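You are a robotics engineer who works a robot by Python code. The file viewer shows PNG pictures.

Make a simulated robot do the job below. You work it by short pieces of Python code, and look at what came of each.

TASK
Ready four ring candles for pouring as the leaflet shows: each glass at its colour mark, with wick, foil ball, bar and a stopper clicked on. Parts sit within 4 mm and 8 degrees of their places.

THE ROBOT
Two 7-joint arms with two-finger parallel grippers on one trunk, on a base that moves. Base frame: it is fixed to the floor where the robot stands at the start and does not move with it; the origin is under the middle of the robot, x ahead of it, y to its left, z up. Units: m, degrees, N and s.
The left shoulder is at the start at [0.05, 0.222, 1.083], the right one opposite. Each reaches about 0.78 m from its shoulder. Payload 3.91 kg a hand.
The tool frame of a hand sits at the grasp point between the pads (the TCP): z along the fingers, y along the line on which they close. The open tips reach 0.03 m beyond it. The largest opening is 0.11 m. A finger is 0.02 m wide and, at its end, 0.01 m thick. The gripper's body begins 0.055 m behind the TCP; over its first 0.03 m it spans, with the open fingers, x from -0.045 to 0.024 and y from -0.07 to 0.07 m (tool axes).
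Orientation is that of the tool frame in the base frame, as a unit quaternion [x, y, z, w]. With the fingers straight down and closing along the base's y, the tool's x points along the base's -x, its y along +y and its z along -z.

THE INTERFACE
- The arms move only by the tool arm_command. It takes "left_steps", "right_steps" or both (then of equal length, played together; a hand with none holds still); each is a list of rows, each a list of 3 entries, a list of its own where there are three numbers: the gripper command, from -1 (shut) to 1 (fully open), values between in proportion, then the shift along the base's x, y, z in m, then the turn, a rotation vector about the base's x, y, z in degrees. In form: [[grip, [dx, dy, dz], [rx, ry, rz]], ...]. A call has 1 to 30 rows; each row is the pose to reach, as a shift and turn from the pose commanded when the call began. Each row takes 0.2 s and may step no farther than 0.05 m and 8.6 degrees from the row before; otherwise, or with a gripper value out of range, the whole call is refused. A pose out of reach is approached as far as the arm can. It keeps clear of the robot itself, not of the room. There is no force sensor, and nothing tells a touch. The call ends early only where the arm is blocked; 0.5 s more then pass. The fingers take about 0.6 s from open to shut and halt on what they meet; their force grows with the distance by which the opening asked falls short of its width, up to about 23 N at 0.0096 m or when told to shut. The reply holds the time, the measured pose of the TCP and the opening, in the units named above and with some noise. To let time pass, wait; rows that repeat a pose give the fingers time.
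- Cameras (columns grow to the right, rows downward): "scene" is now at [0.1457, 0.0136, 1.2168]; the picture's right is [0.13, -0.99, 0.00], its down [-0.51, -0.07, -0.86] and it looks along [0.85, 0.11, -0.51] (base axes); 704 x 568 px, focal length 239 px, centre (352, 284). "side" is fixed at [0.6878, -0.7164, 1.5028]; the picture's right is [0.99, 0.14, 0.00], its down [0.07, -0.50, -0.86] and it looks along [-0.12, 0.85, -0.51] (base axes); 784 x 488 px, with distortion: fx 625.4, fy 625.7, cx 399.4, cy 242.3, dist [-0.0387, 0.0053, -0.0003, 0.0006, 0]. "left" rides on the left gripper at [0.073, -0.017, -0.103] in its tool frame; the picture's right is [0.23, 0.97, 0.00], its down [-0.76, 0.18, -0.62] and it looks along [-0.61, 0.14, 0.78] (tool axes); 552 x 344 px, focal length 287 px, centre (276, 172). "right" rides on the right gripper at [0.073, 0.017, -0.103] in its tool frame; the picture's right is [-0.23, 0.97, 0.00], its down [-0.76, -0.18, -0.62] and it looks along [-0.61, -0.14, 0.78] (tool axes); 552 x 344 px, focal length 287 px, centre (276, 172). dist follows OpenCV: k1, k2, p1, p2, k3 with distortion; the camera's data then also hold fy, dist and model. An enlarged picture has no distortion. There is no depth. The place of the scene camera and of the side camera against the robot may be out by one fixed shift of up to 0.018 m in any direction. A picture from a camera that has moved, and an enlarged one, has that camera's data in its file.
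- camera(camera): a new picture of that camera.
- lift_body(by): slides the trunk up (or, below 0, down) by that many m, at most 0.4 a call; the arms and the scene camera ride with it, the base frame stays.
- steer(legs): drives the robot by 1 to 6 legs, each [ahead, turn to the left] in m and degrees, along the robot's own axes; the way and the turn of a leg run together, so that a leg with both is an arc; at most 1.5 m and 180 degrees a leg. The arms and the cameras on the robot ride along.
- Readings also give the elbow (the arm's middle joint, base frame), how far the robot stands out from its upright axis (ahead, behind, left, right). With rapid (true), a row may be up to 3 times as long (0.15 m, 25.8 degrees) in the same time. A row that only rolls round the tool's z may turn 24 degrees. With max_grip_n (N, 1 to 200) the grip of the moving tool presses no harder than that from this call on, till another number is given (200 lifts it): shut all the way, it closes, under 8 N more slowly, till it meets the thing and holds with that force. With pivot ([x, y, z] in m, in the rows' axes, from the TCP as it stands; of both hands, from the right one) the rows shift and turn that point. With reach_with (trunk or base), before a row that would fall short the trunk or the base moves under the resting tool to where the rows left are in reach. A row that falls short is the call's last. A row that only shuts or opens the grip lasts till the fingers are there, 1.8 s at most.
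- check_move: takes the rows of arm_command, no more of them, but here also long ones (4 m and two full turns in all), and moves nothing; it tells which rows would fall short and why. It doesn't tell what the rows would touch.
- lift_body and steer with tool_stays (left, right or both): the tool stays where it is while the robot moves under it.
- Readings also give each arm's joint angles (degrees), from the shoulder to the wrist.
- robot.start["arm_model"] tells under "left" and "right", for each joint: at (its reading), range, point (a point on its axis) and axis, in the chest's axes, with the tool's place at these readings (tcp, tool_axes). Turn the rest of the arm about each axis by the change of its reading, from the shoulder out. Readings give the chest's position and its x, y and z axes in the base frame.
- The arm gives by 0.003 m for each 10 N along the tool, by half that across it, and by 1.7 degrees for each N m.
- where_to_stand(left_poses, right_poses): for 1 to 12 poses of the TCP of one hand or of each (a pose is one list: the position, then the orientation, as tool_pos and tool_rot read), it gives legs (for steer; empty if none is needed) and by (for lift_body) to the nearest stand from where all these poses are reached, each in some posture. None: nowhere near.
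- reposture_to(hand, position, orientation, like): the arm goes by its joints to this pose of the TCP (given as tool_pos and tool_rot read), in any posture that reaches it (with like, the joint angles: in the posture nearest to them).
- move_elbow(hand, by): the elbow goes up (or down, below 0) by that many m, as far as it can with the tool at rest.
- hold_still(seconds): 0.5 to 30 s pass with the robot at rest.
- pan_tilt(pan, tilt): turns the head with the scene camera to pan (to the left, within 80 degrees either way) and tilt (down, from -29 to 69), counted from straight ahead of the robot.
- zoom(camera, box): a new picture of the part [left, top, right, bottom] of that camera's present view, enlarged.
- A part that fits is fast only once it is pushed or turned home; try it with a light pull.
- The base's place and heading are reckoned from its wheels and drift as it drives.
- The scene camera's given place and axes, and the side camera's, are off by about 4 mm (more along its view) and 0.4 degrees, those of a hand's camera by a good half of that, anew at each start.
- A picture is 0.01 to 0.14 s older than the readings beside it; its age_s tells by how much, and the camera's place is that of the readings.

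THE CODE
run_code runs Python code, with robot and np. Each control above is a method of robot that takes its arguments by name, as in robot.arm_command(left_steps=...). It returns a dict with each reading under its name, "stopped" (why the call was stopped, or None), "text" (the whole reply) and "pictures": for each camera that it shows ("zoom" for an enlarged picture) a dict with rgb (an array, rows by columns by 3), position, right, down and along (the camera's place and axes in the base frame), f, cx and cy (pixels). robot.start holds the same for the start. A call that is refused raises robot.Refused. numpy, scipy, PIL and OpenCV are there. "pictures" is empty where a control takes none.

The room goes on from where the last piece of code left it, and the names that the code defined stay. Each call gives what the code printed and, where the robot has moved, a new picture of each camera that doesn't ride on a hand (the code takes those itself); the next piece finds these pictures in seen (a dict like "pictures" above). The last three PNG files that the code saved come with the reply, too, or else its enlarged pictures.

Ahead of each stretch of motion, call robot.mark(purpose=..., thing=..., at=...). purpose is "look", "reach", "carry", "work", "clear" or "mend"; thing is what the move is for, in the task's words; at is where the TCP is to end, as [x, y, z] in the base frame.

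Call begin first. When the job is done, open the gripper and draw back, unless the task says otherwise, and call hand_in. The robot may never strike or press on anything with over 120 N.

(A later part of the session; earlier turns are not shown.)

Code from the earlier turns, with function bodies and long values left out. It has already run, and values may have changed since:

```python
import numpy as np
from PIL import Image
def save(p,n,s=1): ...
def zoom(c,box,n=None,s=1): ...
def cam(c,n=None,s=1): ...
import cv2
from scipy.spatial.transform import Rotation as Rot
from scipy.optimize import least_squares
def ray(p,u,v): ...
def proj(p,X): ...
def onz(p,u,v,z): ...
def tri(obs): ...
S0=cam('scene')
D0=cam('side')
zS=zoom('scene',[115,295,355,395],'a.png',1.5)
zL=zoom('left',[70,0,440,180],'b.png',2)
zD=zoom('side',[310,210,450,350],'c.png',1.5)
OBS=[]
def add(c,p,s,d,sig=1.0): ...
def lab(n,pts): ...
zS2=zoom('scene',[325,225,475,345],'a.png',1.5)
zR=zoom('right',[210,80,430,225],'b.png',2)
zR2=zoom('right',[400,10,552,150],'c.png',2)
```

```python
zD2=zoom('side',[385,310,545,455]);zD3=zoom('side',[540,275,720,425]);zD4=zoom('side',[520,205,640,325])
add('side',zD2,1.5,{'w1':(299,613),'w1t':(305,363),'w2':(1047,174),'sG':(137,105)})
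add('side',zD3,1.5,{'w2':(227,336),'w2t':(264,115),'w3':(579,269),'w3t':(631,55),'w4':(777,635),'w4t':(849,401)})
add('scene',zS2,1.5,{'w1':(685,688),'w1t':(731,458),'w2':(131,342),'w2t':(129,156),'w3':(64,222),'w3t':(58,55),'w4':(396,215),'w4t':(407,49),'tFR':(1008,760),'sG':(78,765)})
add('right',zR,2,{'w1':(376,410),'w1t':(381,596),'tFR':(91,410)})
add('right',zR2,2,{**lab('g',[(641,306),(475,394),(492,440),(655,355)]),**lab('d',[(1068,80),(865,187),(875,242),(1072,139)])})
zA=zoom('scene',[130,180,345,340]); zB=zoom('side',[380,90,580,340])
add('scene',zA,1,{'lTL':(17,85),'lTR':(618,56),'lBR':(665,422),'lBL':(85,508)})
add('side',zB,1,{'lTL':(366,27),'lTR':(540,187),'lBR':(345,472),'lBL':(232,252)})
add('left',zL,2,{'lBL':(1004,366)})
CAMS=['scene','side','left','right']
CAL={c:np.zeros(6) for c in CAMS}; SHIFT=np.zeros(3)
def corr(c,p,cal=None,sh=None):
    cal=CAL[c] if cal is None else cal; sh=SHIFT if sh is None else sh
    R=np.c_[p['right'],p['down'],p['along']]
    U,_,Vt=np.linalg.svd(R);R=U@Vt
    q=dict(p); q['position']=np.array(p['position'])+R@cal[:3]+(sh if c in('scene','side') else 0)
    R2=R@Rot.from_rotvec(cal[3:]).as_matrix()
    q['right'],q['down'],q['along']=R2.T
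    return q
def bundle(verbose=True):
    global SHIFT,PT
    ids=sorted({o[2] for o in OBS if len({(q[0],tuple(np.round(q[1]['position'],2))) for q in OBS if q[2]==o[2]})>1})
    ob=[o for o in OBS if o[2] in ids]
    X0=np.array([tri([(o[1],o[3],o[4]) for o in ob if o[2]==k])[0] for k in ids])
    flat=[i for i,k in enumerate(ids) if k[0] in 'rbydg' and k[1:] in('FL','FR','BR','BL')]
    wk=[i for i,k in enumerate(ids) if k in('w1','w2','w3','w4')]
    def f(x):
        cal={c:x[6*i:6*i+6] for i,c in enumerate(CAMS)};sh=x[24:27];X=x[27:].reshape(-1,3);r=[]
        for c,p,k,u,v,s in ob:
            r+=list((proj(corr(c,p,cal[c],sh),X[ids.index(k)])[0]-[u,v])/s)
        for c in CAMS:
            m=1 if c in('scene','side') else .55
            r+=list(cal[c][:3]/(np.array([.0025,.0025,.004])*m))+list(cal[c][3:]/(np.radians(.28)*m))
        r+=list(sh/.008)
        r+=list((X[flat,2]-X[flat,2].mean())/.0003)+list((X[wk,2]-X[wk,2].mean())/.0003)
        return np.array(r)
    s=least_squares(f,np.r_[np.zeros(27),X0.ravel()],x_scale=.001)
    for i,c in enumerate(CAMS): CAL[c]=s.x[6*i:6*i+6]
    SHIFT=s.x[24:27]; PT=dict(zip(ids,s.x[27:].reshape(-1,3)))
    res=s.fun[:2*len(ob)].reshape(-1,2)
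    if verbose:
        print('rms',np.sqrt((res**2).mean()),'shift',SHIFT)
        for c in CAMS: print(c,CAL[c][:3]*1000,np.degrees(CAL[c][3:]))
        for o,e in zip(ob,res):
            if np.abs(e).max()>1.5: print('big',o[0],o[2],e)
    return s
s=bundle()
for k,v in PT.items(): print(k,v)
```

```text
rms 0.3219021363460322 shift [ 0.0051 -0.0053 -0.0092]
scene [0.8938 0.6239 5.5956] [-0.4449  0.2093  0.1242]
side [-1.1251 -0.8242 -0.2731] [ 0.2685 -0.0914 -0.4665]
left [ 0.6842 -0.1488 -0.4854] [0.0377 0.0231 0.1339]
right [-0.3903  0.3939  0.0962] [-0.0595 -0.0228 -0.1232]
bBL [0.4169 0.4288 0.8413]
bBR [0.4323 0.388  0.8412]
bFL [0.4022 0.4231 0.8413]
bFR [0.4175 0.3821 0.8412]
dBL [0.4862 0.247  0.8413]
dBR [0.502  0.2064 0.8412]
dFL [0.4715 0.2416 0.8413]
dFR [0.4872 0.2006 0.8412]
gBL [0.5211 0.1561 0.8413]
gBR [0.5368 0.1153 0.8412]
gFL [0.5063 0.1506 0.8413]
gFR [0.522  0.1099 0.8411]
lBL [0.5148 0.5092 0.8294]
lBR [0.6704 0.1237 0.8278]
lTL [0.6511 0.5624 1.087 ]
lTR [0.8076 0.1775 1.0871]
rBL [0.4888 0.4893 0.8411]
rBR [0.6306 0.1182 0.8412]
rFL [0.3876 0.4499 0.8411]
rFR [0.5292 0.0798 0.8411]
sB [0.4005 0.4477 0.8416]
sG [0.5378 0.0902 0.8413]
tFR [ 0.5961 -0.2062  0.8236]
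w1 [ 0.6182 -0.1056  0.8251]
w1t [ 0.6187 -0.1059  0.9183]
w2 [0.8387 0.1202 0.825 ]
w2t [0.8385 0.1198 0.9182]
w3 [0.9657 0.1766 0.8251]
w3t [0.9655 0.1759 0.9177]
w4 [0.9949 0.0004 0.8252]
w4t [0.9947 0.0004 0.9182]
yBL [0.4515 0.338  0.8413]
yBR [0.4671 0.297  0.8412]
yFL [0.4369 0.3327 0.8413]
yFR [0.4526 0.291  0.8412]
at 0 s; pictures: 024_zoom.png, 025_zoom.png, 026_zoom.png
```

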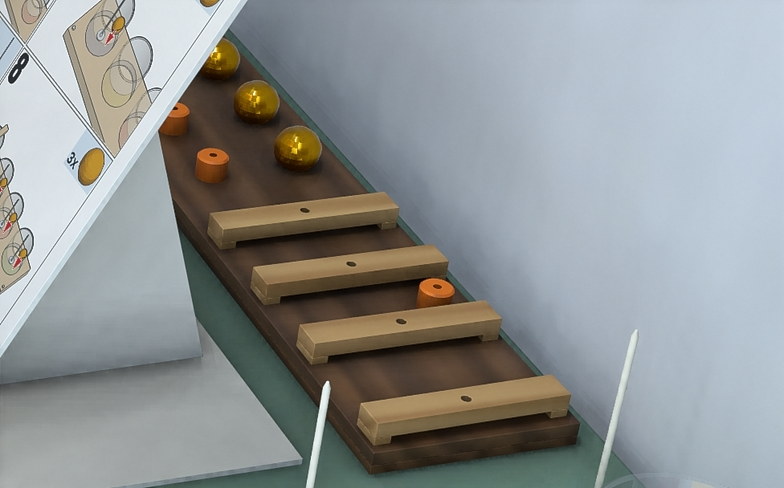

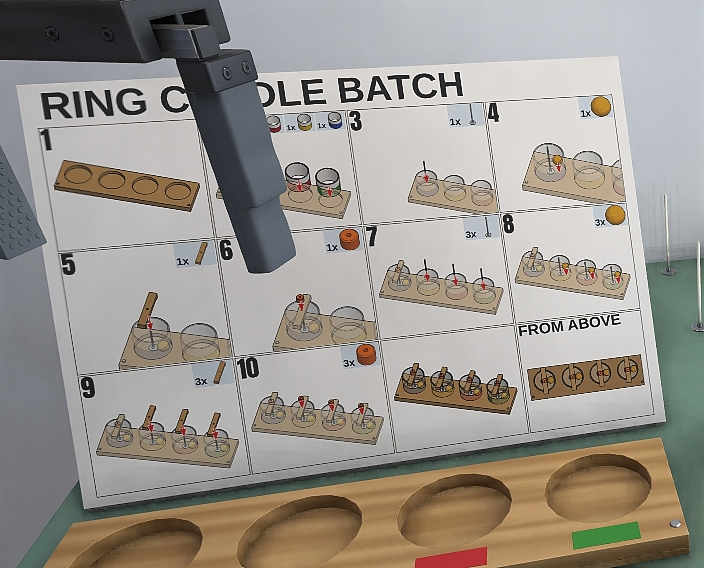

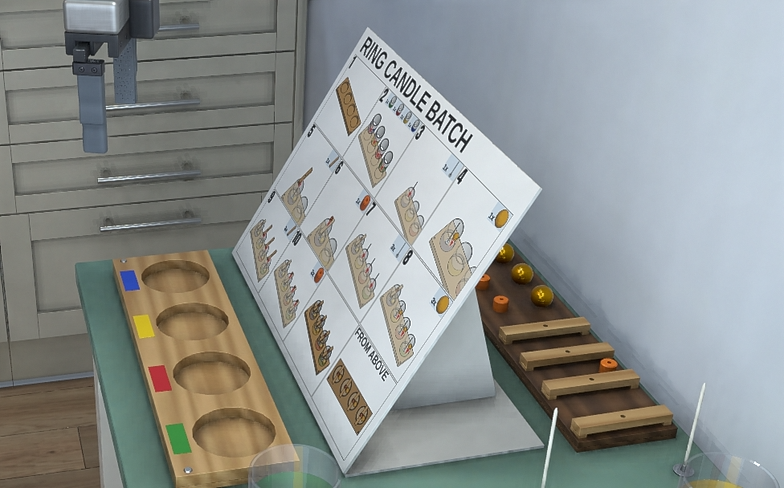

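```python
d=PT['rFL']-PT['rFR']; TH=np.arctan2(-d[0],d[1]); print(np.degrees(TH))
RT=Rot.from_euler('z',TH).as_matrix()
T=lambda X: np.asarray(X)@RT   # base->table axes (u,v,z)
B=lambda X: np.asarray(X)@RT.T
for k in ['rFL','rFR','rBR','rBL','lBL','lBR','lTL','lTR','tFR','w1','w2','w3','w4']: print(k,T(PT[k]))
ZT=0.8235
cS=corr('scene',S0);cD=corr('side',D0)
for n,(u,v),z in [('tFL',(95,403),ZT),('wall floor',(130,428),0),('wall floor',(30,450),0),('left thing',(0,430),0),('left thing',(22,452),0),('leg FL',(236,536),0),('leg FR',(408,482),0),('white table',(470,333),ZT),('white table',(704,540),ZT),('wood',(482,522),0.0)]:
    print('scene',n,T(onz(cS,u,v,z)))
for n,(u,v),z in [('tFL',(319,226),ZT),('tBR',(731,431),ZT),('cab',(300,283),0),('cab',(200,295),0),('counter',(440,70),.9),('counter',(80,95),.9),('wheel',(193,485),0),('lbase',(557,321),ZT),('lbase',(459,335),ZT)]:
    print('side',n,T(onz(cD,u,v,z)))
c4=corr('side',zD4)
for n,(u,v),z in [('trayFR bottom',(556,710),ZT),('trayBR bottom',(866,665),ZT),('trayFR top',(559,679),ZT+.014),('trayBR top',(869,634),ZT+.014),('ball1',(447,222),ZT+.025),('ball2',(384,152),ZT+.025),('ball3',(326,87),ZT+.025),('st1',(655,430),ZT+.026),('st2',(319,232),ZT+.026),('st3',(262,162),ZT+.026),('bar1',(699,598),ZT+.028),('bar2',(601,482),ZT+.028),('bar3',(527,396),ZT+.028),('bar4',(457,315),ZT+.028),('b1a',(541,604),ZT+.028),('b1b',(567,631),ZT+.028),('b1c',(855,589),ZT+.028),('b1d',(827,562),ZT+.028),('lstand',(453,690),ZT+.002),('lsupport',(303,533),ZT+.002)]:
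    print(n,T(onz(c4,u/1.5,v/1.5,z)))
save(S0,'a.png',1.8); save(D0,'b.png',1.8)
```

```text
20.930852147492274
rFL [0.5228 0.2817 0.8411]
rFR [ 0.5228 -0.1146  0.8411]
rBR [ 0.6312 -0.1149  0.8412]
rBL [0.6313 0.2824 0.8411]
lBL [0.6627 0.2917 0.8294]
lBR [ 0.6703 -0.124   0.8278]
lTL [0.809  0.2927 1.087 ]
lTR [ 0.8177 -0.1227  1.0871]
tFR [ 0.4831 -0.4055  0.8236]
w1 [ 0.5397 -0.3195  0.8251]
w2 [ 0.8263 -0.1873  0.825 ]
w3 [ 0.9651 -0.1801  0.8251]
w4 [ 0.9294 -0.355   0.8252]
scene tFL [0.4843 0.3148 0.8235]
scene wall floor [1.0178 0.8505 0.    ]
scene wall floor [1.0144 1.2387 0.    ]
scene left thing [1.1574 1.4557 0.    ]
scene left thing [1.013  1.2665 0.    ]
scene leg FL [0.4981 0.2892 0.    ]
scene leg FR [ 0.496  -0.3706  0.    ]
scene white table [ 0.4806 -0.4085  0.8235]
scene white table [ 0.1309 -0.4463  0.8235]
scene wood [ 0.3203 -0.5827  0.    ]
side tFL [0.4855 0.3073 0.8235]
side tBR [ 0.9889 -0.4182  0.8235]
side cab [0.4695 1.3282 0.    ]
side cab [0.0558 1.3254 0.    ]
side counter [1.0278 1.24   0.9   ]
side counter [-0.1777  1.1949  0.9   ]
side wheel [ 0.08   0.356 -0.   ]
side lbase [ 0.8556 -0.1263  0.8235]
side lbase [ 0.6752 -0.1266  0.8235]
trayFR bottom [ 0.8859 -0.1347  0.8235]
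trayBR bottom [ 0.9851 -0.1341  0.8235]
trayFR top [ 0.883  -0.1379  0.8375]
trayBR top [ 0.9814 -0.1371  0.8375]
ball1 [0.9546 0.0932 0.8485]
ball2 [0.9541 0.1432 0.8485]
ball3 [0.9538 0.1925 0.8485]
st1 [ 0.9614 -0.0411  0.8495]
st2 [0.9085 0.0944 0.8495]
st3 [0.9086 0.1437 0.8495]
bar1 [ 0.9297 -0.1276  0.8515]
bar2 [ 0.9299 -0.0666  0.8515]
bar3 [ 0.9296 -0.0175  0.8515]
bar4 [0.9292 0.032  0.8515]
b1a [ 0.8837 -0.1206  0.8515]
b1b [ 0.885  -0.1342  0.8515]
b1c [ 0.9763 -0.1331  0.8515]
b1d [ 0.9753 -0.1191  0.8515]
lstand [ 0.8595 -0.1219  0.8255]
lsupport [ 0.8487 -0.0385  0.8255]
at 0 s; pictures: a.png, b.png
```

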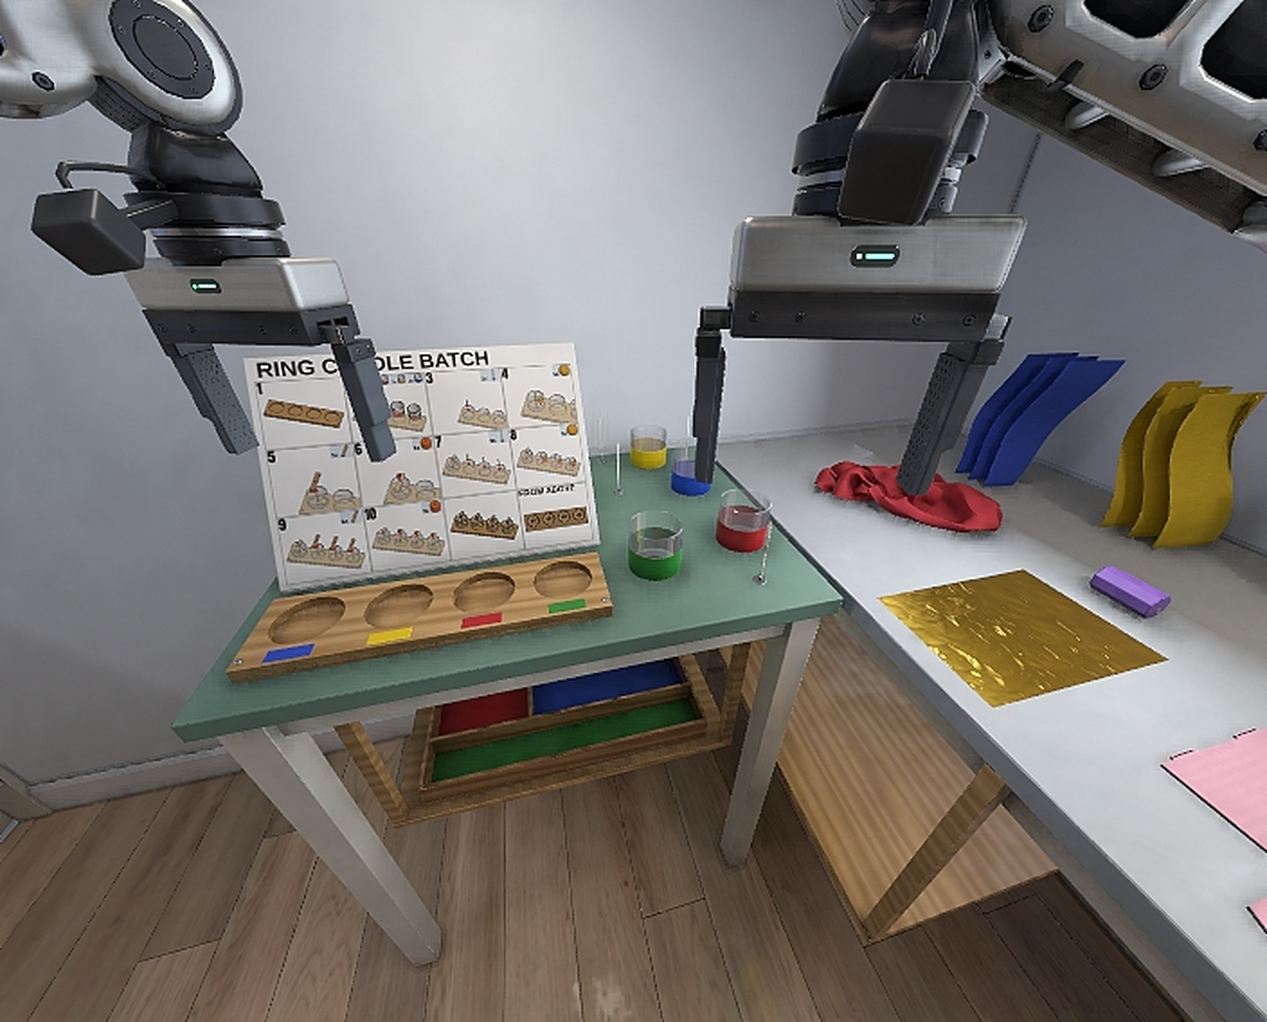

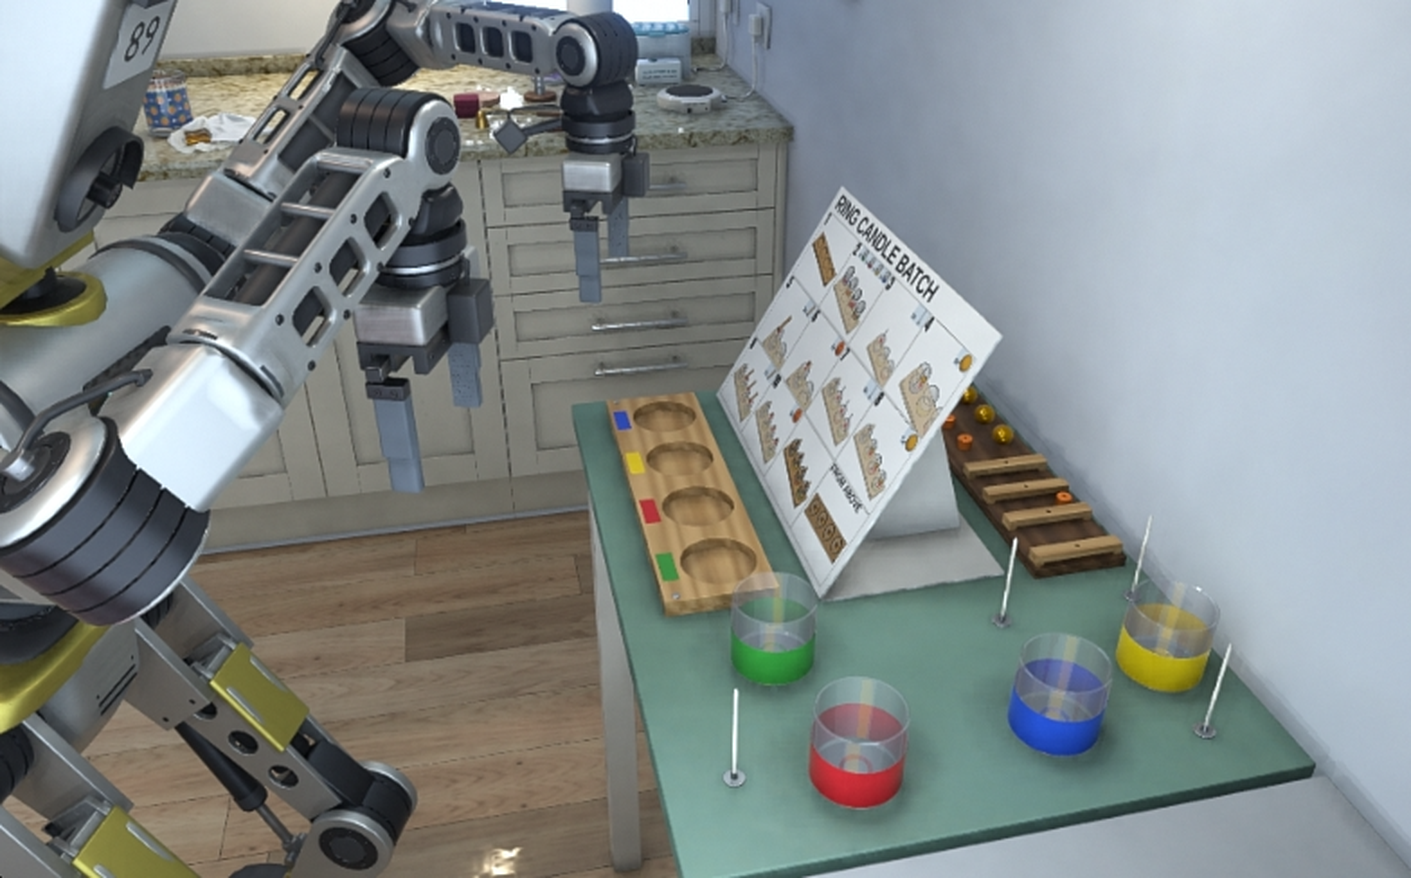

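```python
from scipy.spatial import cKDTree
from scipy import ndimage as ndi
def circ(c,r,z=None,n=360):
    a=np.linspace(0,2*np.pi,n,endpoint=False); z=c[2] if z is None else z
    return np.c_[c[0]+r*np.cos(a),c[1]+r*np.sin(a),np.full(n,z)]
def overlay(p,curves,n,s=2,cols=None,crop=None):
    im=cv2.resize(p['rgb'],None,fx=s,fy=s,interpolation=cv2.INTER_CUBIC).copy()
    for i,C in enumerate(curves):
        col=(cols[i] if cols else (255,0,255))
        for u,v in proj(p,C)*s:
            if abs(u)<5000 and abs(v)<5000: cv2.circle(im,(int(u),int(v)),1,col,-1)
    if crop: im=im[crop[1]:crop[3],crop[0]:crop[2]]
    Image.fromarray(im).save(n)
def zat(c,X,half,n=None,s=1.5,base=None):
    """zoom on a 3D point; half = half size in metres; returns corrected picture (raw in ['raw'])"""
    p0=cam(c) if base is None else base
    q=corr(c,p0); u,v=proj(q,X)[0]; h=half*q['f']/((np.asarray(X)-q['position'])@q['along'])
    H,W=p0['rgb'].shape[:2]; w=h*W/H
    w=min(w,W/2);h=min(h,H/2)
    u=np.clip(u,w,W-w);v=np.clip(v,h,H-h)
    p=zoom(c,[u-w,v-h,u+w,v+h],n,s); q=corr(c,p); q['raw']=p; return q
def cmask(rgb,col):
    h,s,v=cv2.split(cv2.cvtColor(rgb,cv2.COLOR_RGB2HSV).astype(int))
    hh={'red':((h<8)|(h>170)),'green':(h>52)&(h<74),'blue':(h>103)&(h<125),'yellow':(h>20)&(h<34)}[col]
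    return hh&(s>185 if col!='green' else s>160)&(v>40)
G0={'green':B([.596,-.178,0]),'red':B([.63,-.32,0]),'blue':B([.81,-.305,0]),'yellow':B([.935,-.25,0])}
for k,(u,v) in {'green':(429.5,362),'red':(476,428),'blue':(586,400),'yellow':(645,366)}.items():
    G0[k]=onz(cD,u,v,ZT+.003); print(k,T(G0[k]))
GP={k:{c:zat(c,G0[k]+[0,0,.03],.06) for c in ('side','scene')} for k in G0}
def bandpts(p,col,X):
    m=ndi.binary_opening(cmask(p['rgb'],col),iterations=2); m=ndi.binary_fill_holes(m)
    l,n=ndi.label(m); sz=ndi.sum(m,l,range(1,n+1)); m=(l==1+np.argmax(sz)).astype(np.uint8)
    c=max(cv2.findContours(m,cv2.RETR_EXTERNAL,cv2.CHAIN_APPROX_NONE)[0],key=len)[:,0]+.5
    return c[::3]
def bandmodel(p,c,r,z0,z1):
    o=p['position']; a0=np.arctan2(o[1]-c[1],o[0]-c[0]); da=np.arccos(r/np.hypot(o[0]-c[0],o[1]-c[1]))
    a=np.linspace(a0-da,a0+da,700); xy=np.c_[c[0]+r*np.cos(a),c[1]+r*np.sin(a)]; zz=np.linspace(z0,z1,200)
    return np.r_[np.c_[xy,np.full(700,z0)],np.c_[xy,np.full(700,z1)],np.c_[np.tile(xy[0],(200,1)),zz],np.c_[np.tile(xy[-1],(200,1)),zz]]
GL={}
for k in G0:
    pts={c:bandpts(GP[k][c],k,G0[k]) for c in GP[k]}
    def f(x): return np.concatenate([cKDTree(proj(GP[k][c],bandmodel(GP[k][c],x[:2],x[2],x[3],x[4]))).query(pts[c])[0] for c in pts])
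    s=least_squares(f,[*G0[k][:2],.036,ZT+.002,ZT+.035],loss='cauchy',f_scale=3,x_scale=.001,diff_step=1e-4)
    s=least_squares(f,s.x,loss='cauchy',f_scale=1,x_scale=.001,diff_step=1e-4)
    GL[k]=np.r_[s.x[:2],ZT]; print(k,T(GL[k]),s.x[2:],np.median(s.fun))
for c,n in (('side','a.png'),('scene','b.png')):
    overlay(GP['red'][c],[circ(GL['red'],.036,z,60) for z in (ZT,ZT+.065)]+[circ(GL['red'],.012,ZT+.007,30)],n,1.5)
```

```text
green [ 0.6073 -0.1856  0.8265]
red [ 0.6352 -0.3345  0.8265]
blue [ 0.8131 -0.318   0.8265]
yellow [ 0.9411 -0.2696  0.8265]
green [ 0.6044 -0.1936  0.8235] [0.0289 0.8214 0.857 ] 2.3694477298014345
red [ 0.6329 -0.3391  0.8235] [0.025  0.8181 0.8536] 3.660441528942824
blue [ 0.8101 -0.3215  0.8235] [0.0338 0.8247 0.8606] 1.3634446443959414
yellow [ 0.9367 -0.2746  0.8235] [0.0348 0.8255 0.8615] 0.8217144566789012
at 0 s; pictures: a.png, b.png
```

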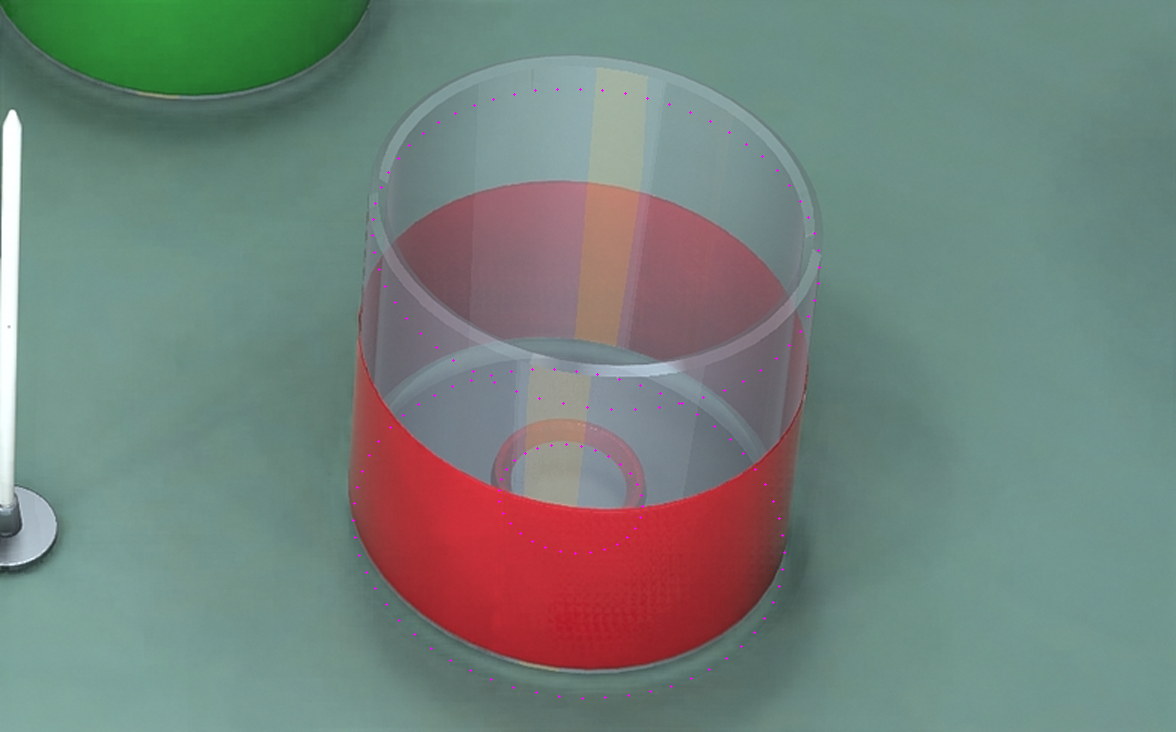

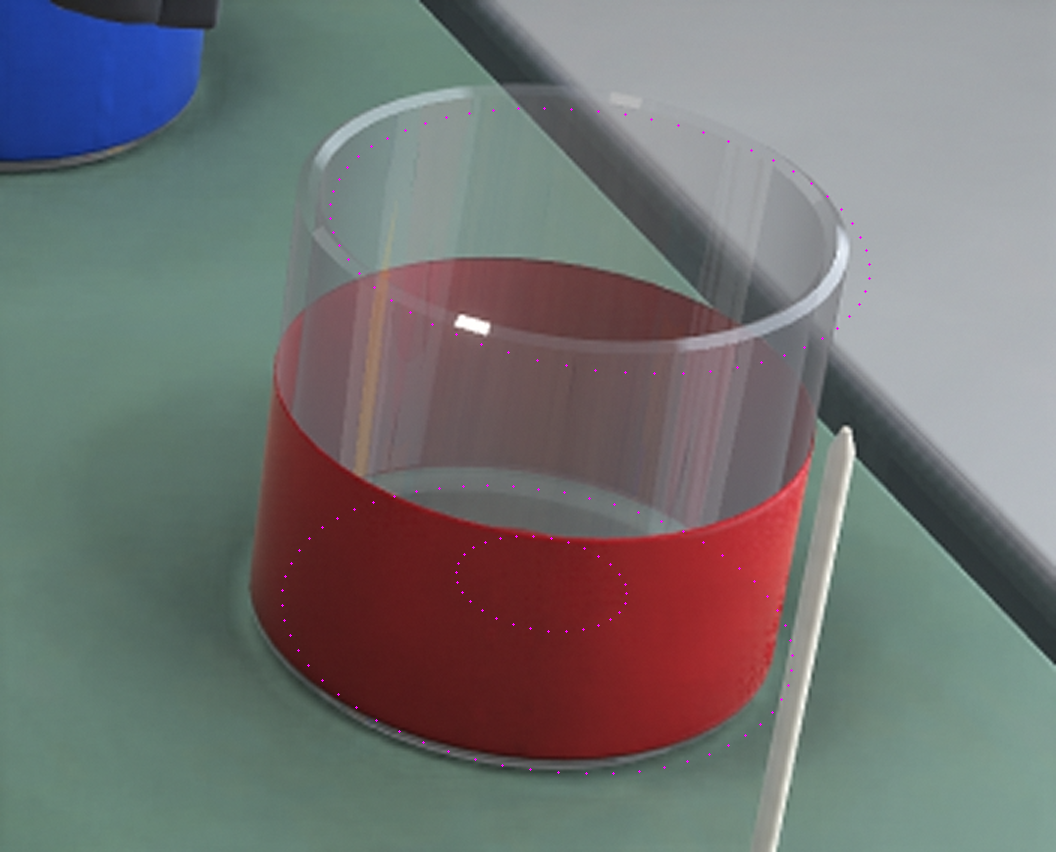

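```python
def edgefit(items,x0,ks=(14,8,4,3),verbose=False,blur=1.2,prior=None,thr=1.0):
    """items: list of (pic, fn(x)->list of 3D polylines)"""
    x=np.array(x0,float)
    ims=[cv2.GaussianBlur(p['rgb'].astype(np.float32),(0,0),blur) for p,_ in items]
    for k in ks:
        tg=[]
        for (p,fn),im in zip(items,ims):
            for ci,C in enumerate(fn(x)):
                q=proj(p,C); t=np.gradient(q,axis=0); t/=np.linalg.norm(t,axis=1)[:,None]+1e-9; n=np.c_[-t[:,1],t[:,0]]
                o=np.arange(-k-.5,k+.51,.25); P=q[:,None]+o[None,:,None]*n[:,None]-.5
                ok=(P[...,0].min(1)>1)&(P[...,1].min(1)>1)&(P[...,0].max(1)<im.shape[1]-2)&(P[...,1].max(1)<im.shape[0]-2)
                if 'mask' in p:
                    qi=np.clip(q.astype(int),0,[im.shape[1]-1,im.shape[0]-1]); ok&=p['mask'][qi[:,1],qi[:,0]]
                v=np.stack([ndi.map_coordinates(im[...,ch],[P[...,1],P[...,0]],order=1,mode='nearest') for ch in range(3)],-1)
                g=np.linalg.norm(v[:,4:]-v[:,:-4],axis=2); j=g.argmax(1); oo=o[2:-2][j]; gm=g.max(1)
                ok&=(gm>thr)&(np.abs(oo)<k-.1)
                tg.append((q+oo[:,None]*n,n,ok*np.clip(gm/8,0,1)**.5))
        def f(x):
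            r=[];i=0
            for p,fn in items:
                for C in fn(x):
                    e,n,w=tg[i];i+=1; r.append(((proj(p,C)-e)*n).sum(1)*w)
            if prior is not None: r.append(np.atleast_1d(prior(x)))
            return np.concatenate(r)
        s=least_squares(f,x,loss='cauchy',f_scale=max(.7,k/6),x_scale=.001); x=s.x
    r=s.fun[s.fun!=0]
    return x,np.median(np.abs(r))
def arc(p,c,r,z,frac=1.,n=80):
    o=p['position']; a0=np.arctan2(o[1]-c[1],o[0]-c[0]); a=a0+np.linspace(-1,1,n)*np.pi*frac
    return np.c_[c[0]+r*np.cos(a),c[1]+r*np.sin(a),np.full(n,z)]
def sil(p,c,r,z0,z1,n=15):
    o=p['position']; a0=np.arctan2(o[1]-c[1],o[0]-c[0]); da=np.arccos(min(1,r/np.hypot(o[0]-c[0],o[1]-c[1])))
    return [np.c_[np.full(n,c[0]+r*np.cos(a)),np.full(n,c[1]+r*np.sin(a)),np.linspace(z0,z1,n)] for a in (a0-da,a0+da)]
def gcurves(p,c,r,z0,z1): return [arc(p,c,r,z1),arc(p,c,r,z0,.42,40)]+sil(p,c,r,z0,z1)
for k in G0:
    it=[(GP[k][c],(lambda x,p=GP[k][c]: gcurves(p,x[:2],x[2],x[3],x[4]))) for c in GP[k]]
    x,e=edgefit(it,[*G0[k][:2],.036,.8255,.8615],ks=(20,14,8,4,3))
    GL[k]=np.r_[x[:2],ZT]; print(k,T(GL[k]),x[2:],e)
k='red'
for c,n in (('side','a.png'),('scene','b.png')):
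    overlay(GP[k][c],[circ(GL[k],.036,z,60) for z in (ZT,ZT+.065)]+[circ(GL[k],.012,ZT+.007,30)],n,1.5)
PK={}
cz=[corr('scene',zS),corr('left',zL),corr('side',zD)]
for k,v in zip(['blue','yellow','red','green'],[.229,.132,.035,-.062]):
    it=[(p,lambda x:[circ(x[:2],x[2],.8412,100)]) for p in cz]
    x,e=edgefit(it,[*B([.585,v,0])[:2],.0385],ks=(6,4,3,2))
    PK[k]=np.r_[x[:2],.8412]; print(k,T(PK[k]),x[2],e)
overlay(cz[2],[circ(PK[k],.0385,z,50) for k in PK for z in (.8412,.8295)],'c.png',1.5)
```

```text
green [ 0.6052 -0.1912  0.8235] [0.0368 0.8262 0.8629] 0.2989614195281891
red [ 0.6339 -0.3351  0.8235] [0.0368 0.8265 0.8631] 0.25646155419846417
blue [ 0.8103 -0.3204  0.8235] [0.0368 0.8264 0.8631] 0.2629530312542244
yellow [ 0.9365 -0.2737  0.8235] [0.0368 0.8264 0.8631] 0.2666226140484038
blue [0.5848 0.2292 0.8412] 0.037215181013302914 0.25266444863641846
yellow [0.5849 0.1321 0.8412] 0.03724539803134095 0.25402166896135936
red [0.585  0.0348 0.8412] 0.03724763104607231 0.25912950606982016
green [ 0.5851 -0.0626  0.8412] 0.037293965482955646 0.2523212463017986
at 0 s; pictures: a.png, b.png, c.png
```

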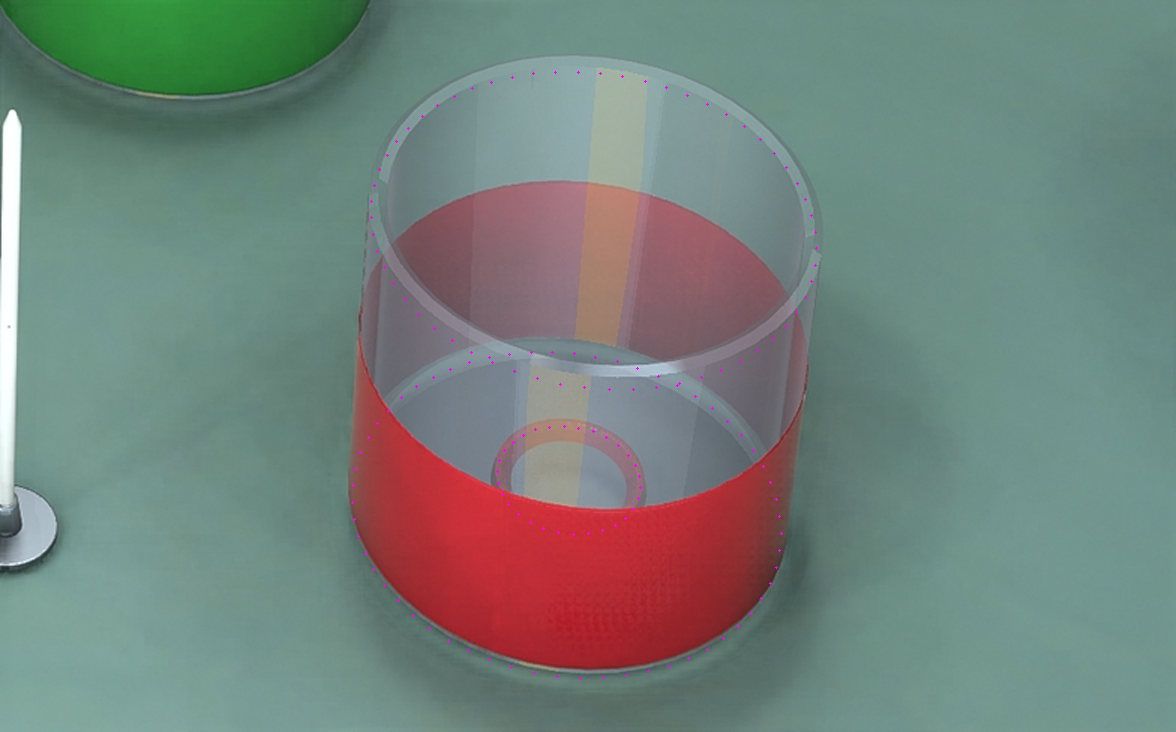

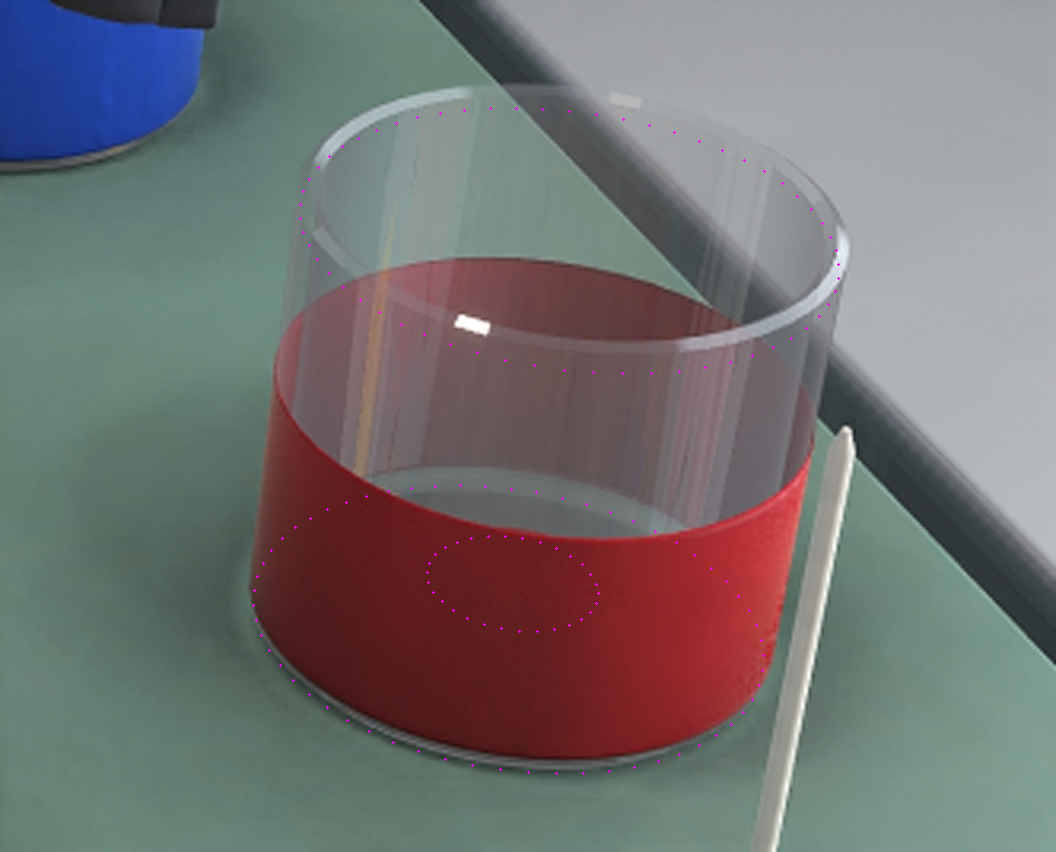

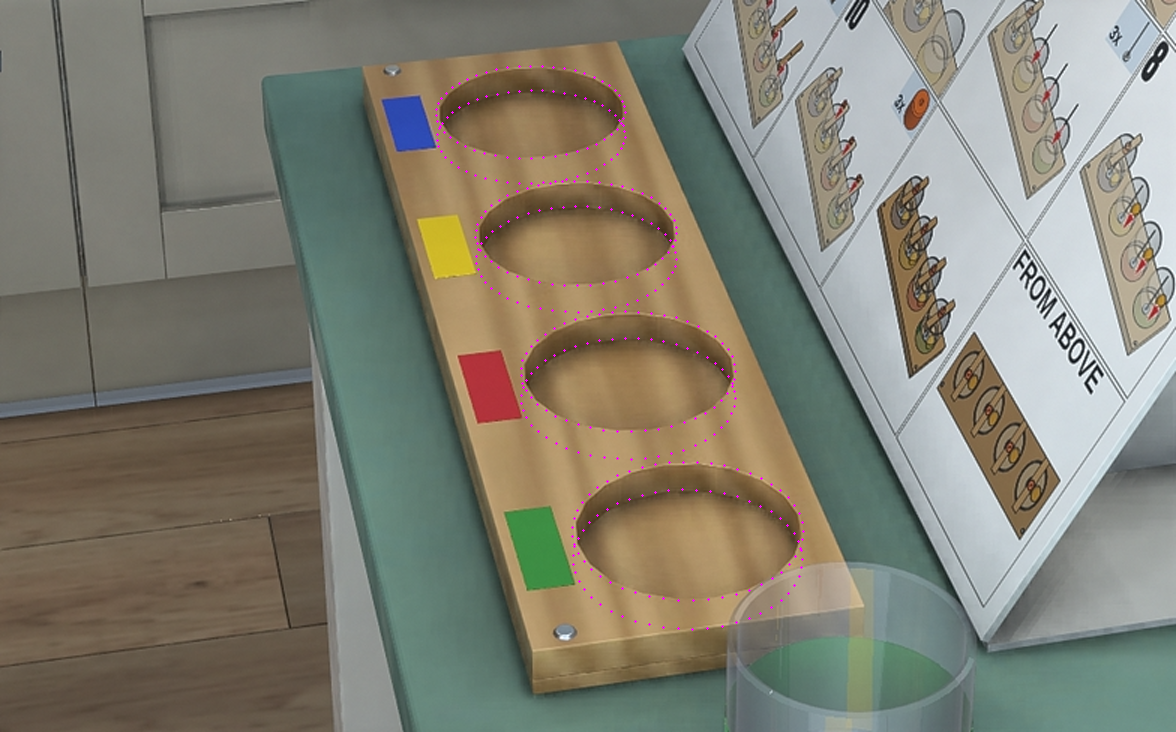

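```python
k='red'
it=[(GP[k][c],(lambda x:[circ(GL[k],x[0],x[1],100)])) for c in GP[k]]
print('rim outer',edgefit(it,[.0368,.8925],ks=(3,3,2)))
print('rim inner',edgefit(it,[.034,.8925],ks=(3,3,2)))
robot.mark(purpose='look',thing='floor and base beside the table')
r=robot.pan_tilt(pan=25,tilt=64); print(r['text'])
S1=cam('scene','a.png',1.8)
```

```text
rim outer (array([0.0367, 0.8919]), np.float64(0.29689978641275505))
rim inner (array([0.0337, 0.8919]), np.float64(0.26682670824800186))
t: 1.4
left_tool_pos: [0.4326, 0.2951, 1.0955]
left_tool_rot: [0.001, 1.0, 0.0, 0.0]
left_grip_width: 0.1101
left_joint angles: [-29.6, 135.8, 41.0, 90.9, 128.6, -90.8, 28.8]
left_elbow: [0.1732, 0.4196, 1.2704]
right_tool_pos: [0.3974, -0.0671, 1.1112]
right_tool_rot: [0.0, 1.0, 0.001, 0.001]
right_grip_width: 0.1101
right_joint angles: [107.3, 21.7, -69.9, 91.1, -71.7, 115.2, -103.6]
right_elbow: [0.3178, -0.3129, 1.1734]
trunk travel left (down, up): [-0.325, 0.157]
robot x, y, heading: [-0.0011, -0.0016, -0.1]
stands out: [0.479, 0.293, 0.494, 0.382]
chest position: [0.0003, -0.0002, 1.0836]
chest axes: [[1.0, 0.0, 0.0], [0.0, 1.0, 0.0], [0.0, 0.0, 1.0]]
head pan, tilt: [25.0, 64.0]
at 1 s; pictures: scene, side, a.png
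```

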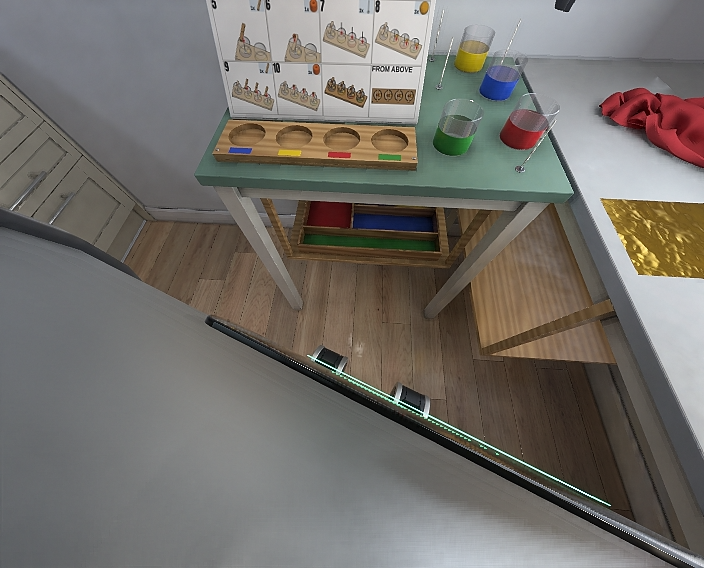

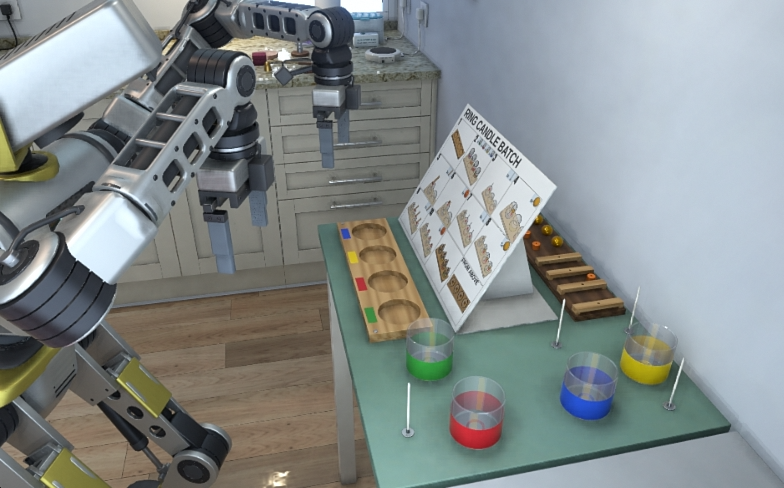

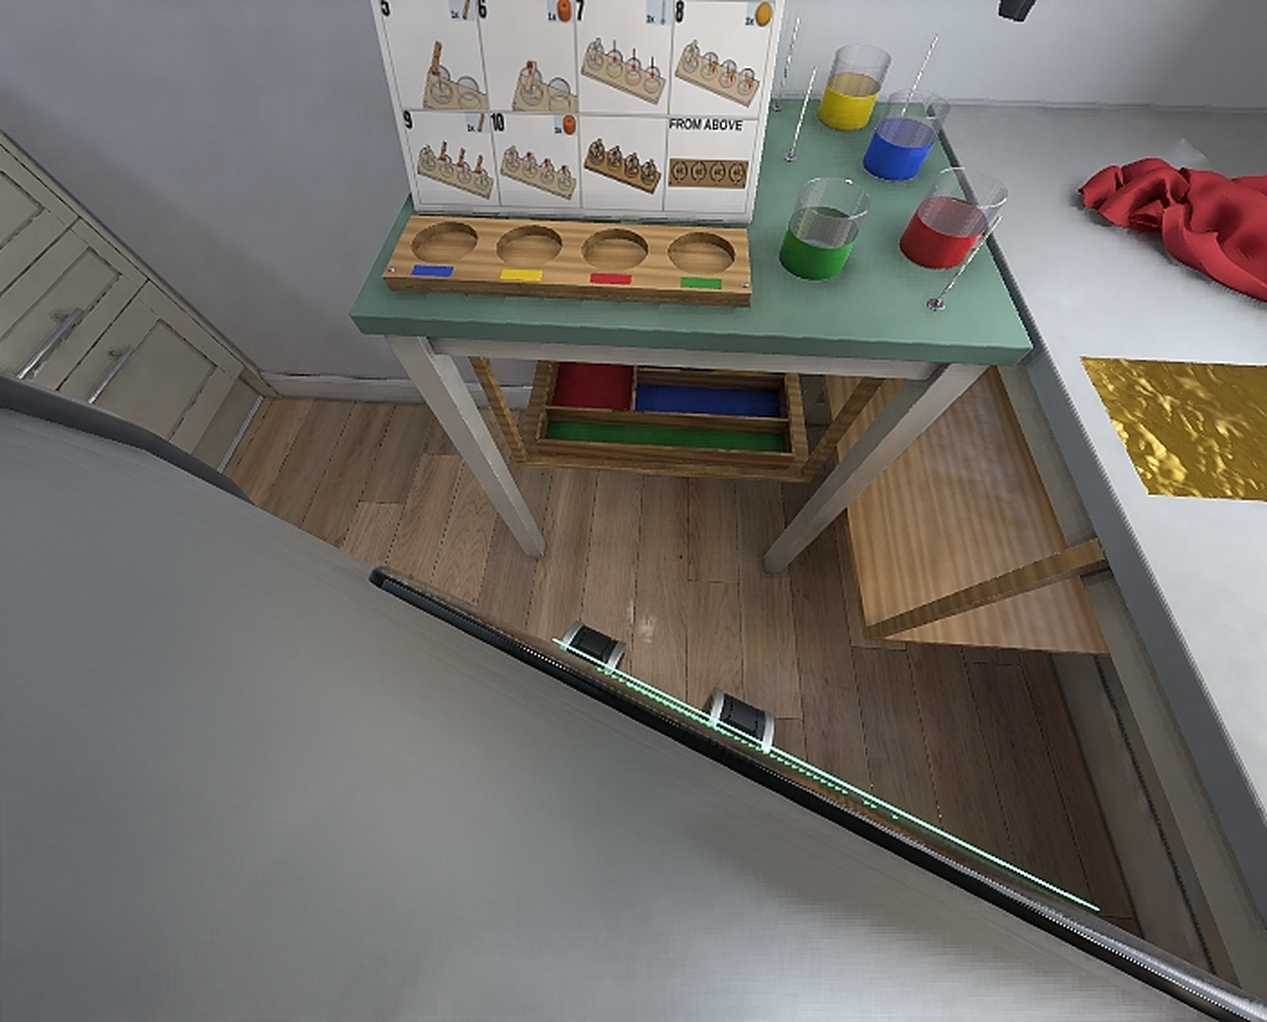

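```python
c1=corr('scene',S1); print(S1['position'])
for u,v in [(330,358),(412,401)]:
    print(tri([(c1,u,v),(cD,199,458)]))
for u,v in [(370,385),(290,345),(480,440),(200,312)]: print('floor',onz(c1,u,v,0))
for n,(u,v),z in [('cab corner',(147,221),0),('cab',(123,262),0),('leg',(298,309),0),('legR',(428,318),0),('shelf',(292,259),0.),('shelfR',(448,267),0.),('white leg',(481,358),0),('white',(704,440),.81),('white',(572,205),.81),('tFL',(195,176),.8245),('tBL',(229,110),.8245)]:
    print(n,T(onz(c1,u,v,z)))
def quat(R): return Rot.from_matrix(R).as_quat()
def toolR(yaw,tilt=0,roll=0):
    """yaw: heading (table axes, deg) that the camera looks toward; tilt: fingers lean toward that heading; returned in table axes"""
    R0=np.array([[-1,0,0],[0,1,0],[0,0,-1.]])
    return Rot.from_euler('z',yaw,degrees=True).as_matrix()@Rot.from_euler('y',-tilt,degrees=True).as_matrix()@Rot.from_euler('x',roll,degrees=True).as_matrix()@R0
def pose(X,R): return [float(a) for a in list(B(X))+list(quat(RT@R))]
for ps in ([pose([.9365,-.274,.89],toolR(0))],[pose([.9365,-.274,.89],toolR(0,30))]):
    try: print(robot.where_to_stand(right_poses=ps)['text'])
    except Exception as e: print(e)
for ps in ([pose([.93,-.128,.87],toolR(-90)),pose([.585,-.06,.92],toolR(-90))],[pose([.93,.1,.87],toolR(0))]):
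    print(robot.where_to_stand(left_poses=ps)['text'])
print(robot.check_move(right_steps=[[1,[.1,0,-.1],[0,0,0]]]))
zoom('side',[0,280,260,488],'a.png',1.5)
```

```text
[0.1038 0.0298 1.1643]
(array([0.1673, 0.1112, 0.4534]), array([0.0157, 0.0157]))
(array([ 0.2004, -0.0599,  0.6232]), array([0.0505, 0.0505]))
floor [ 0.1946 -0.0278  0.    ]
floor [0.1964 0.3854 0.    ]
floor [ 0.1926 -0.5144  0.    ]
floor [0.1472 0.8825 0.    ]
cab corner [0.9997 1.2916 0.    ]
cab [0.7091 1.2981 0.    ]
leg [0.5026 0.2818 0.    ]
legR [ 0.5003 -0.3736  0.    ]
shelf [0.7937 0.3643 0.    ]
shelfR [ 0.8025 -0.5041  0.    ]
white leg [ 0.3228 -0.6063  0.    ]
white [ 0.0963 -0.4436  0.81  ]
white [ 0.4675 -0.4074  0.81  ]
tFL [0.4765 0.3095 0.8245]
tBL [0.6929 0.3069 0.8245]
legs: [[0.0, 18.4], [0.2372, 0.0], [0.0, 41.6]]
by: 0.0
legs: [[0.225, 0.0], [0.0, 60.0]]
by: 0.0
legs: [[0.225, 0.0], [0.0, -30.0]]
by: -0.1
legs: [[0.0, 18.4], [0.2372, 0.0], [0.0, -48.4]]
by: 0.0
{'stopped': None, 'text': 'every row is in reach', 'every row is in reach': '', 'pictures': {}}
at 1 s; pictures: scene, side, a.png
```

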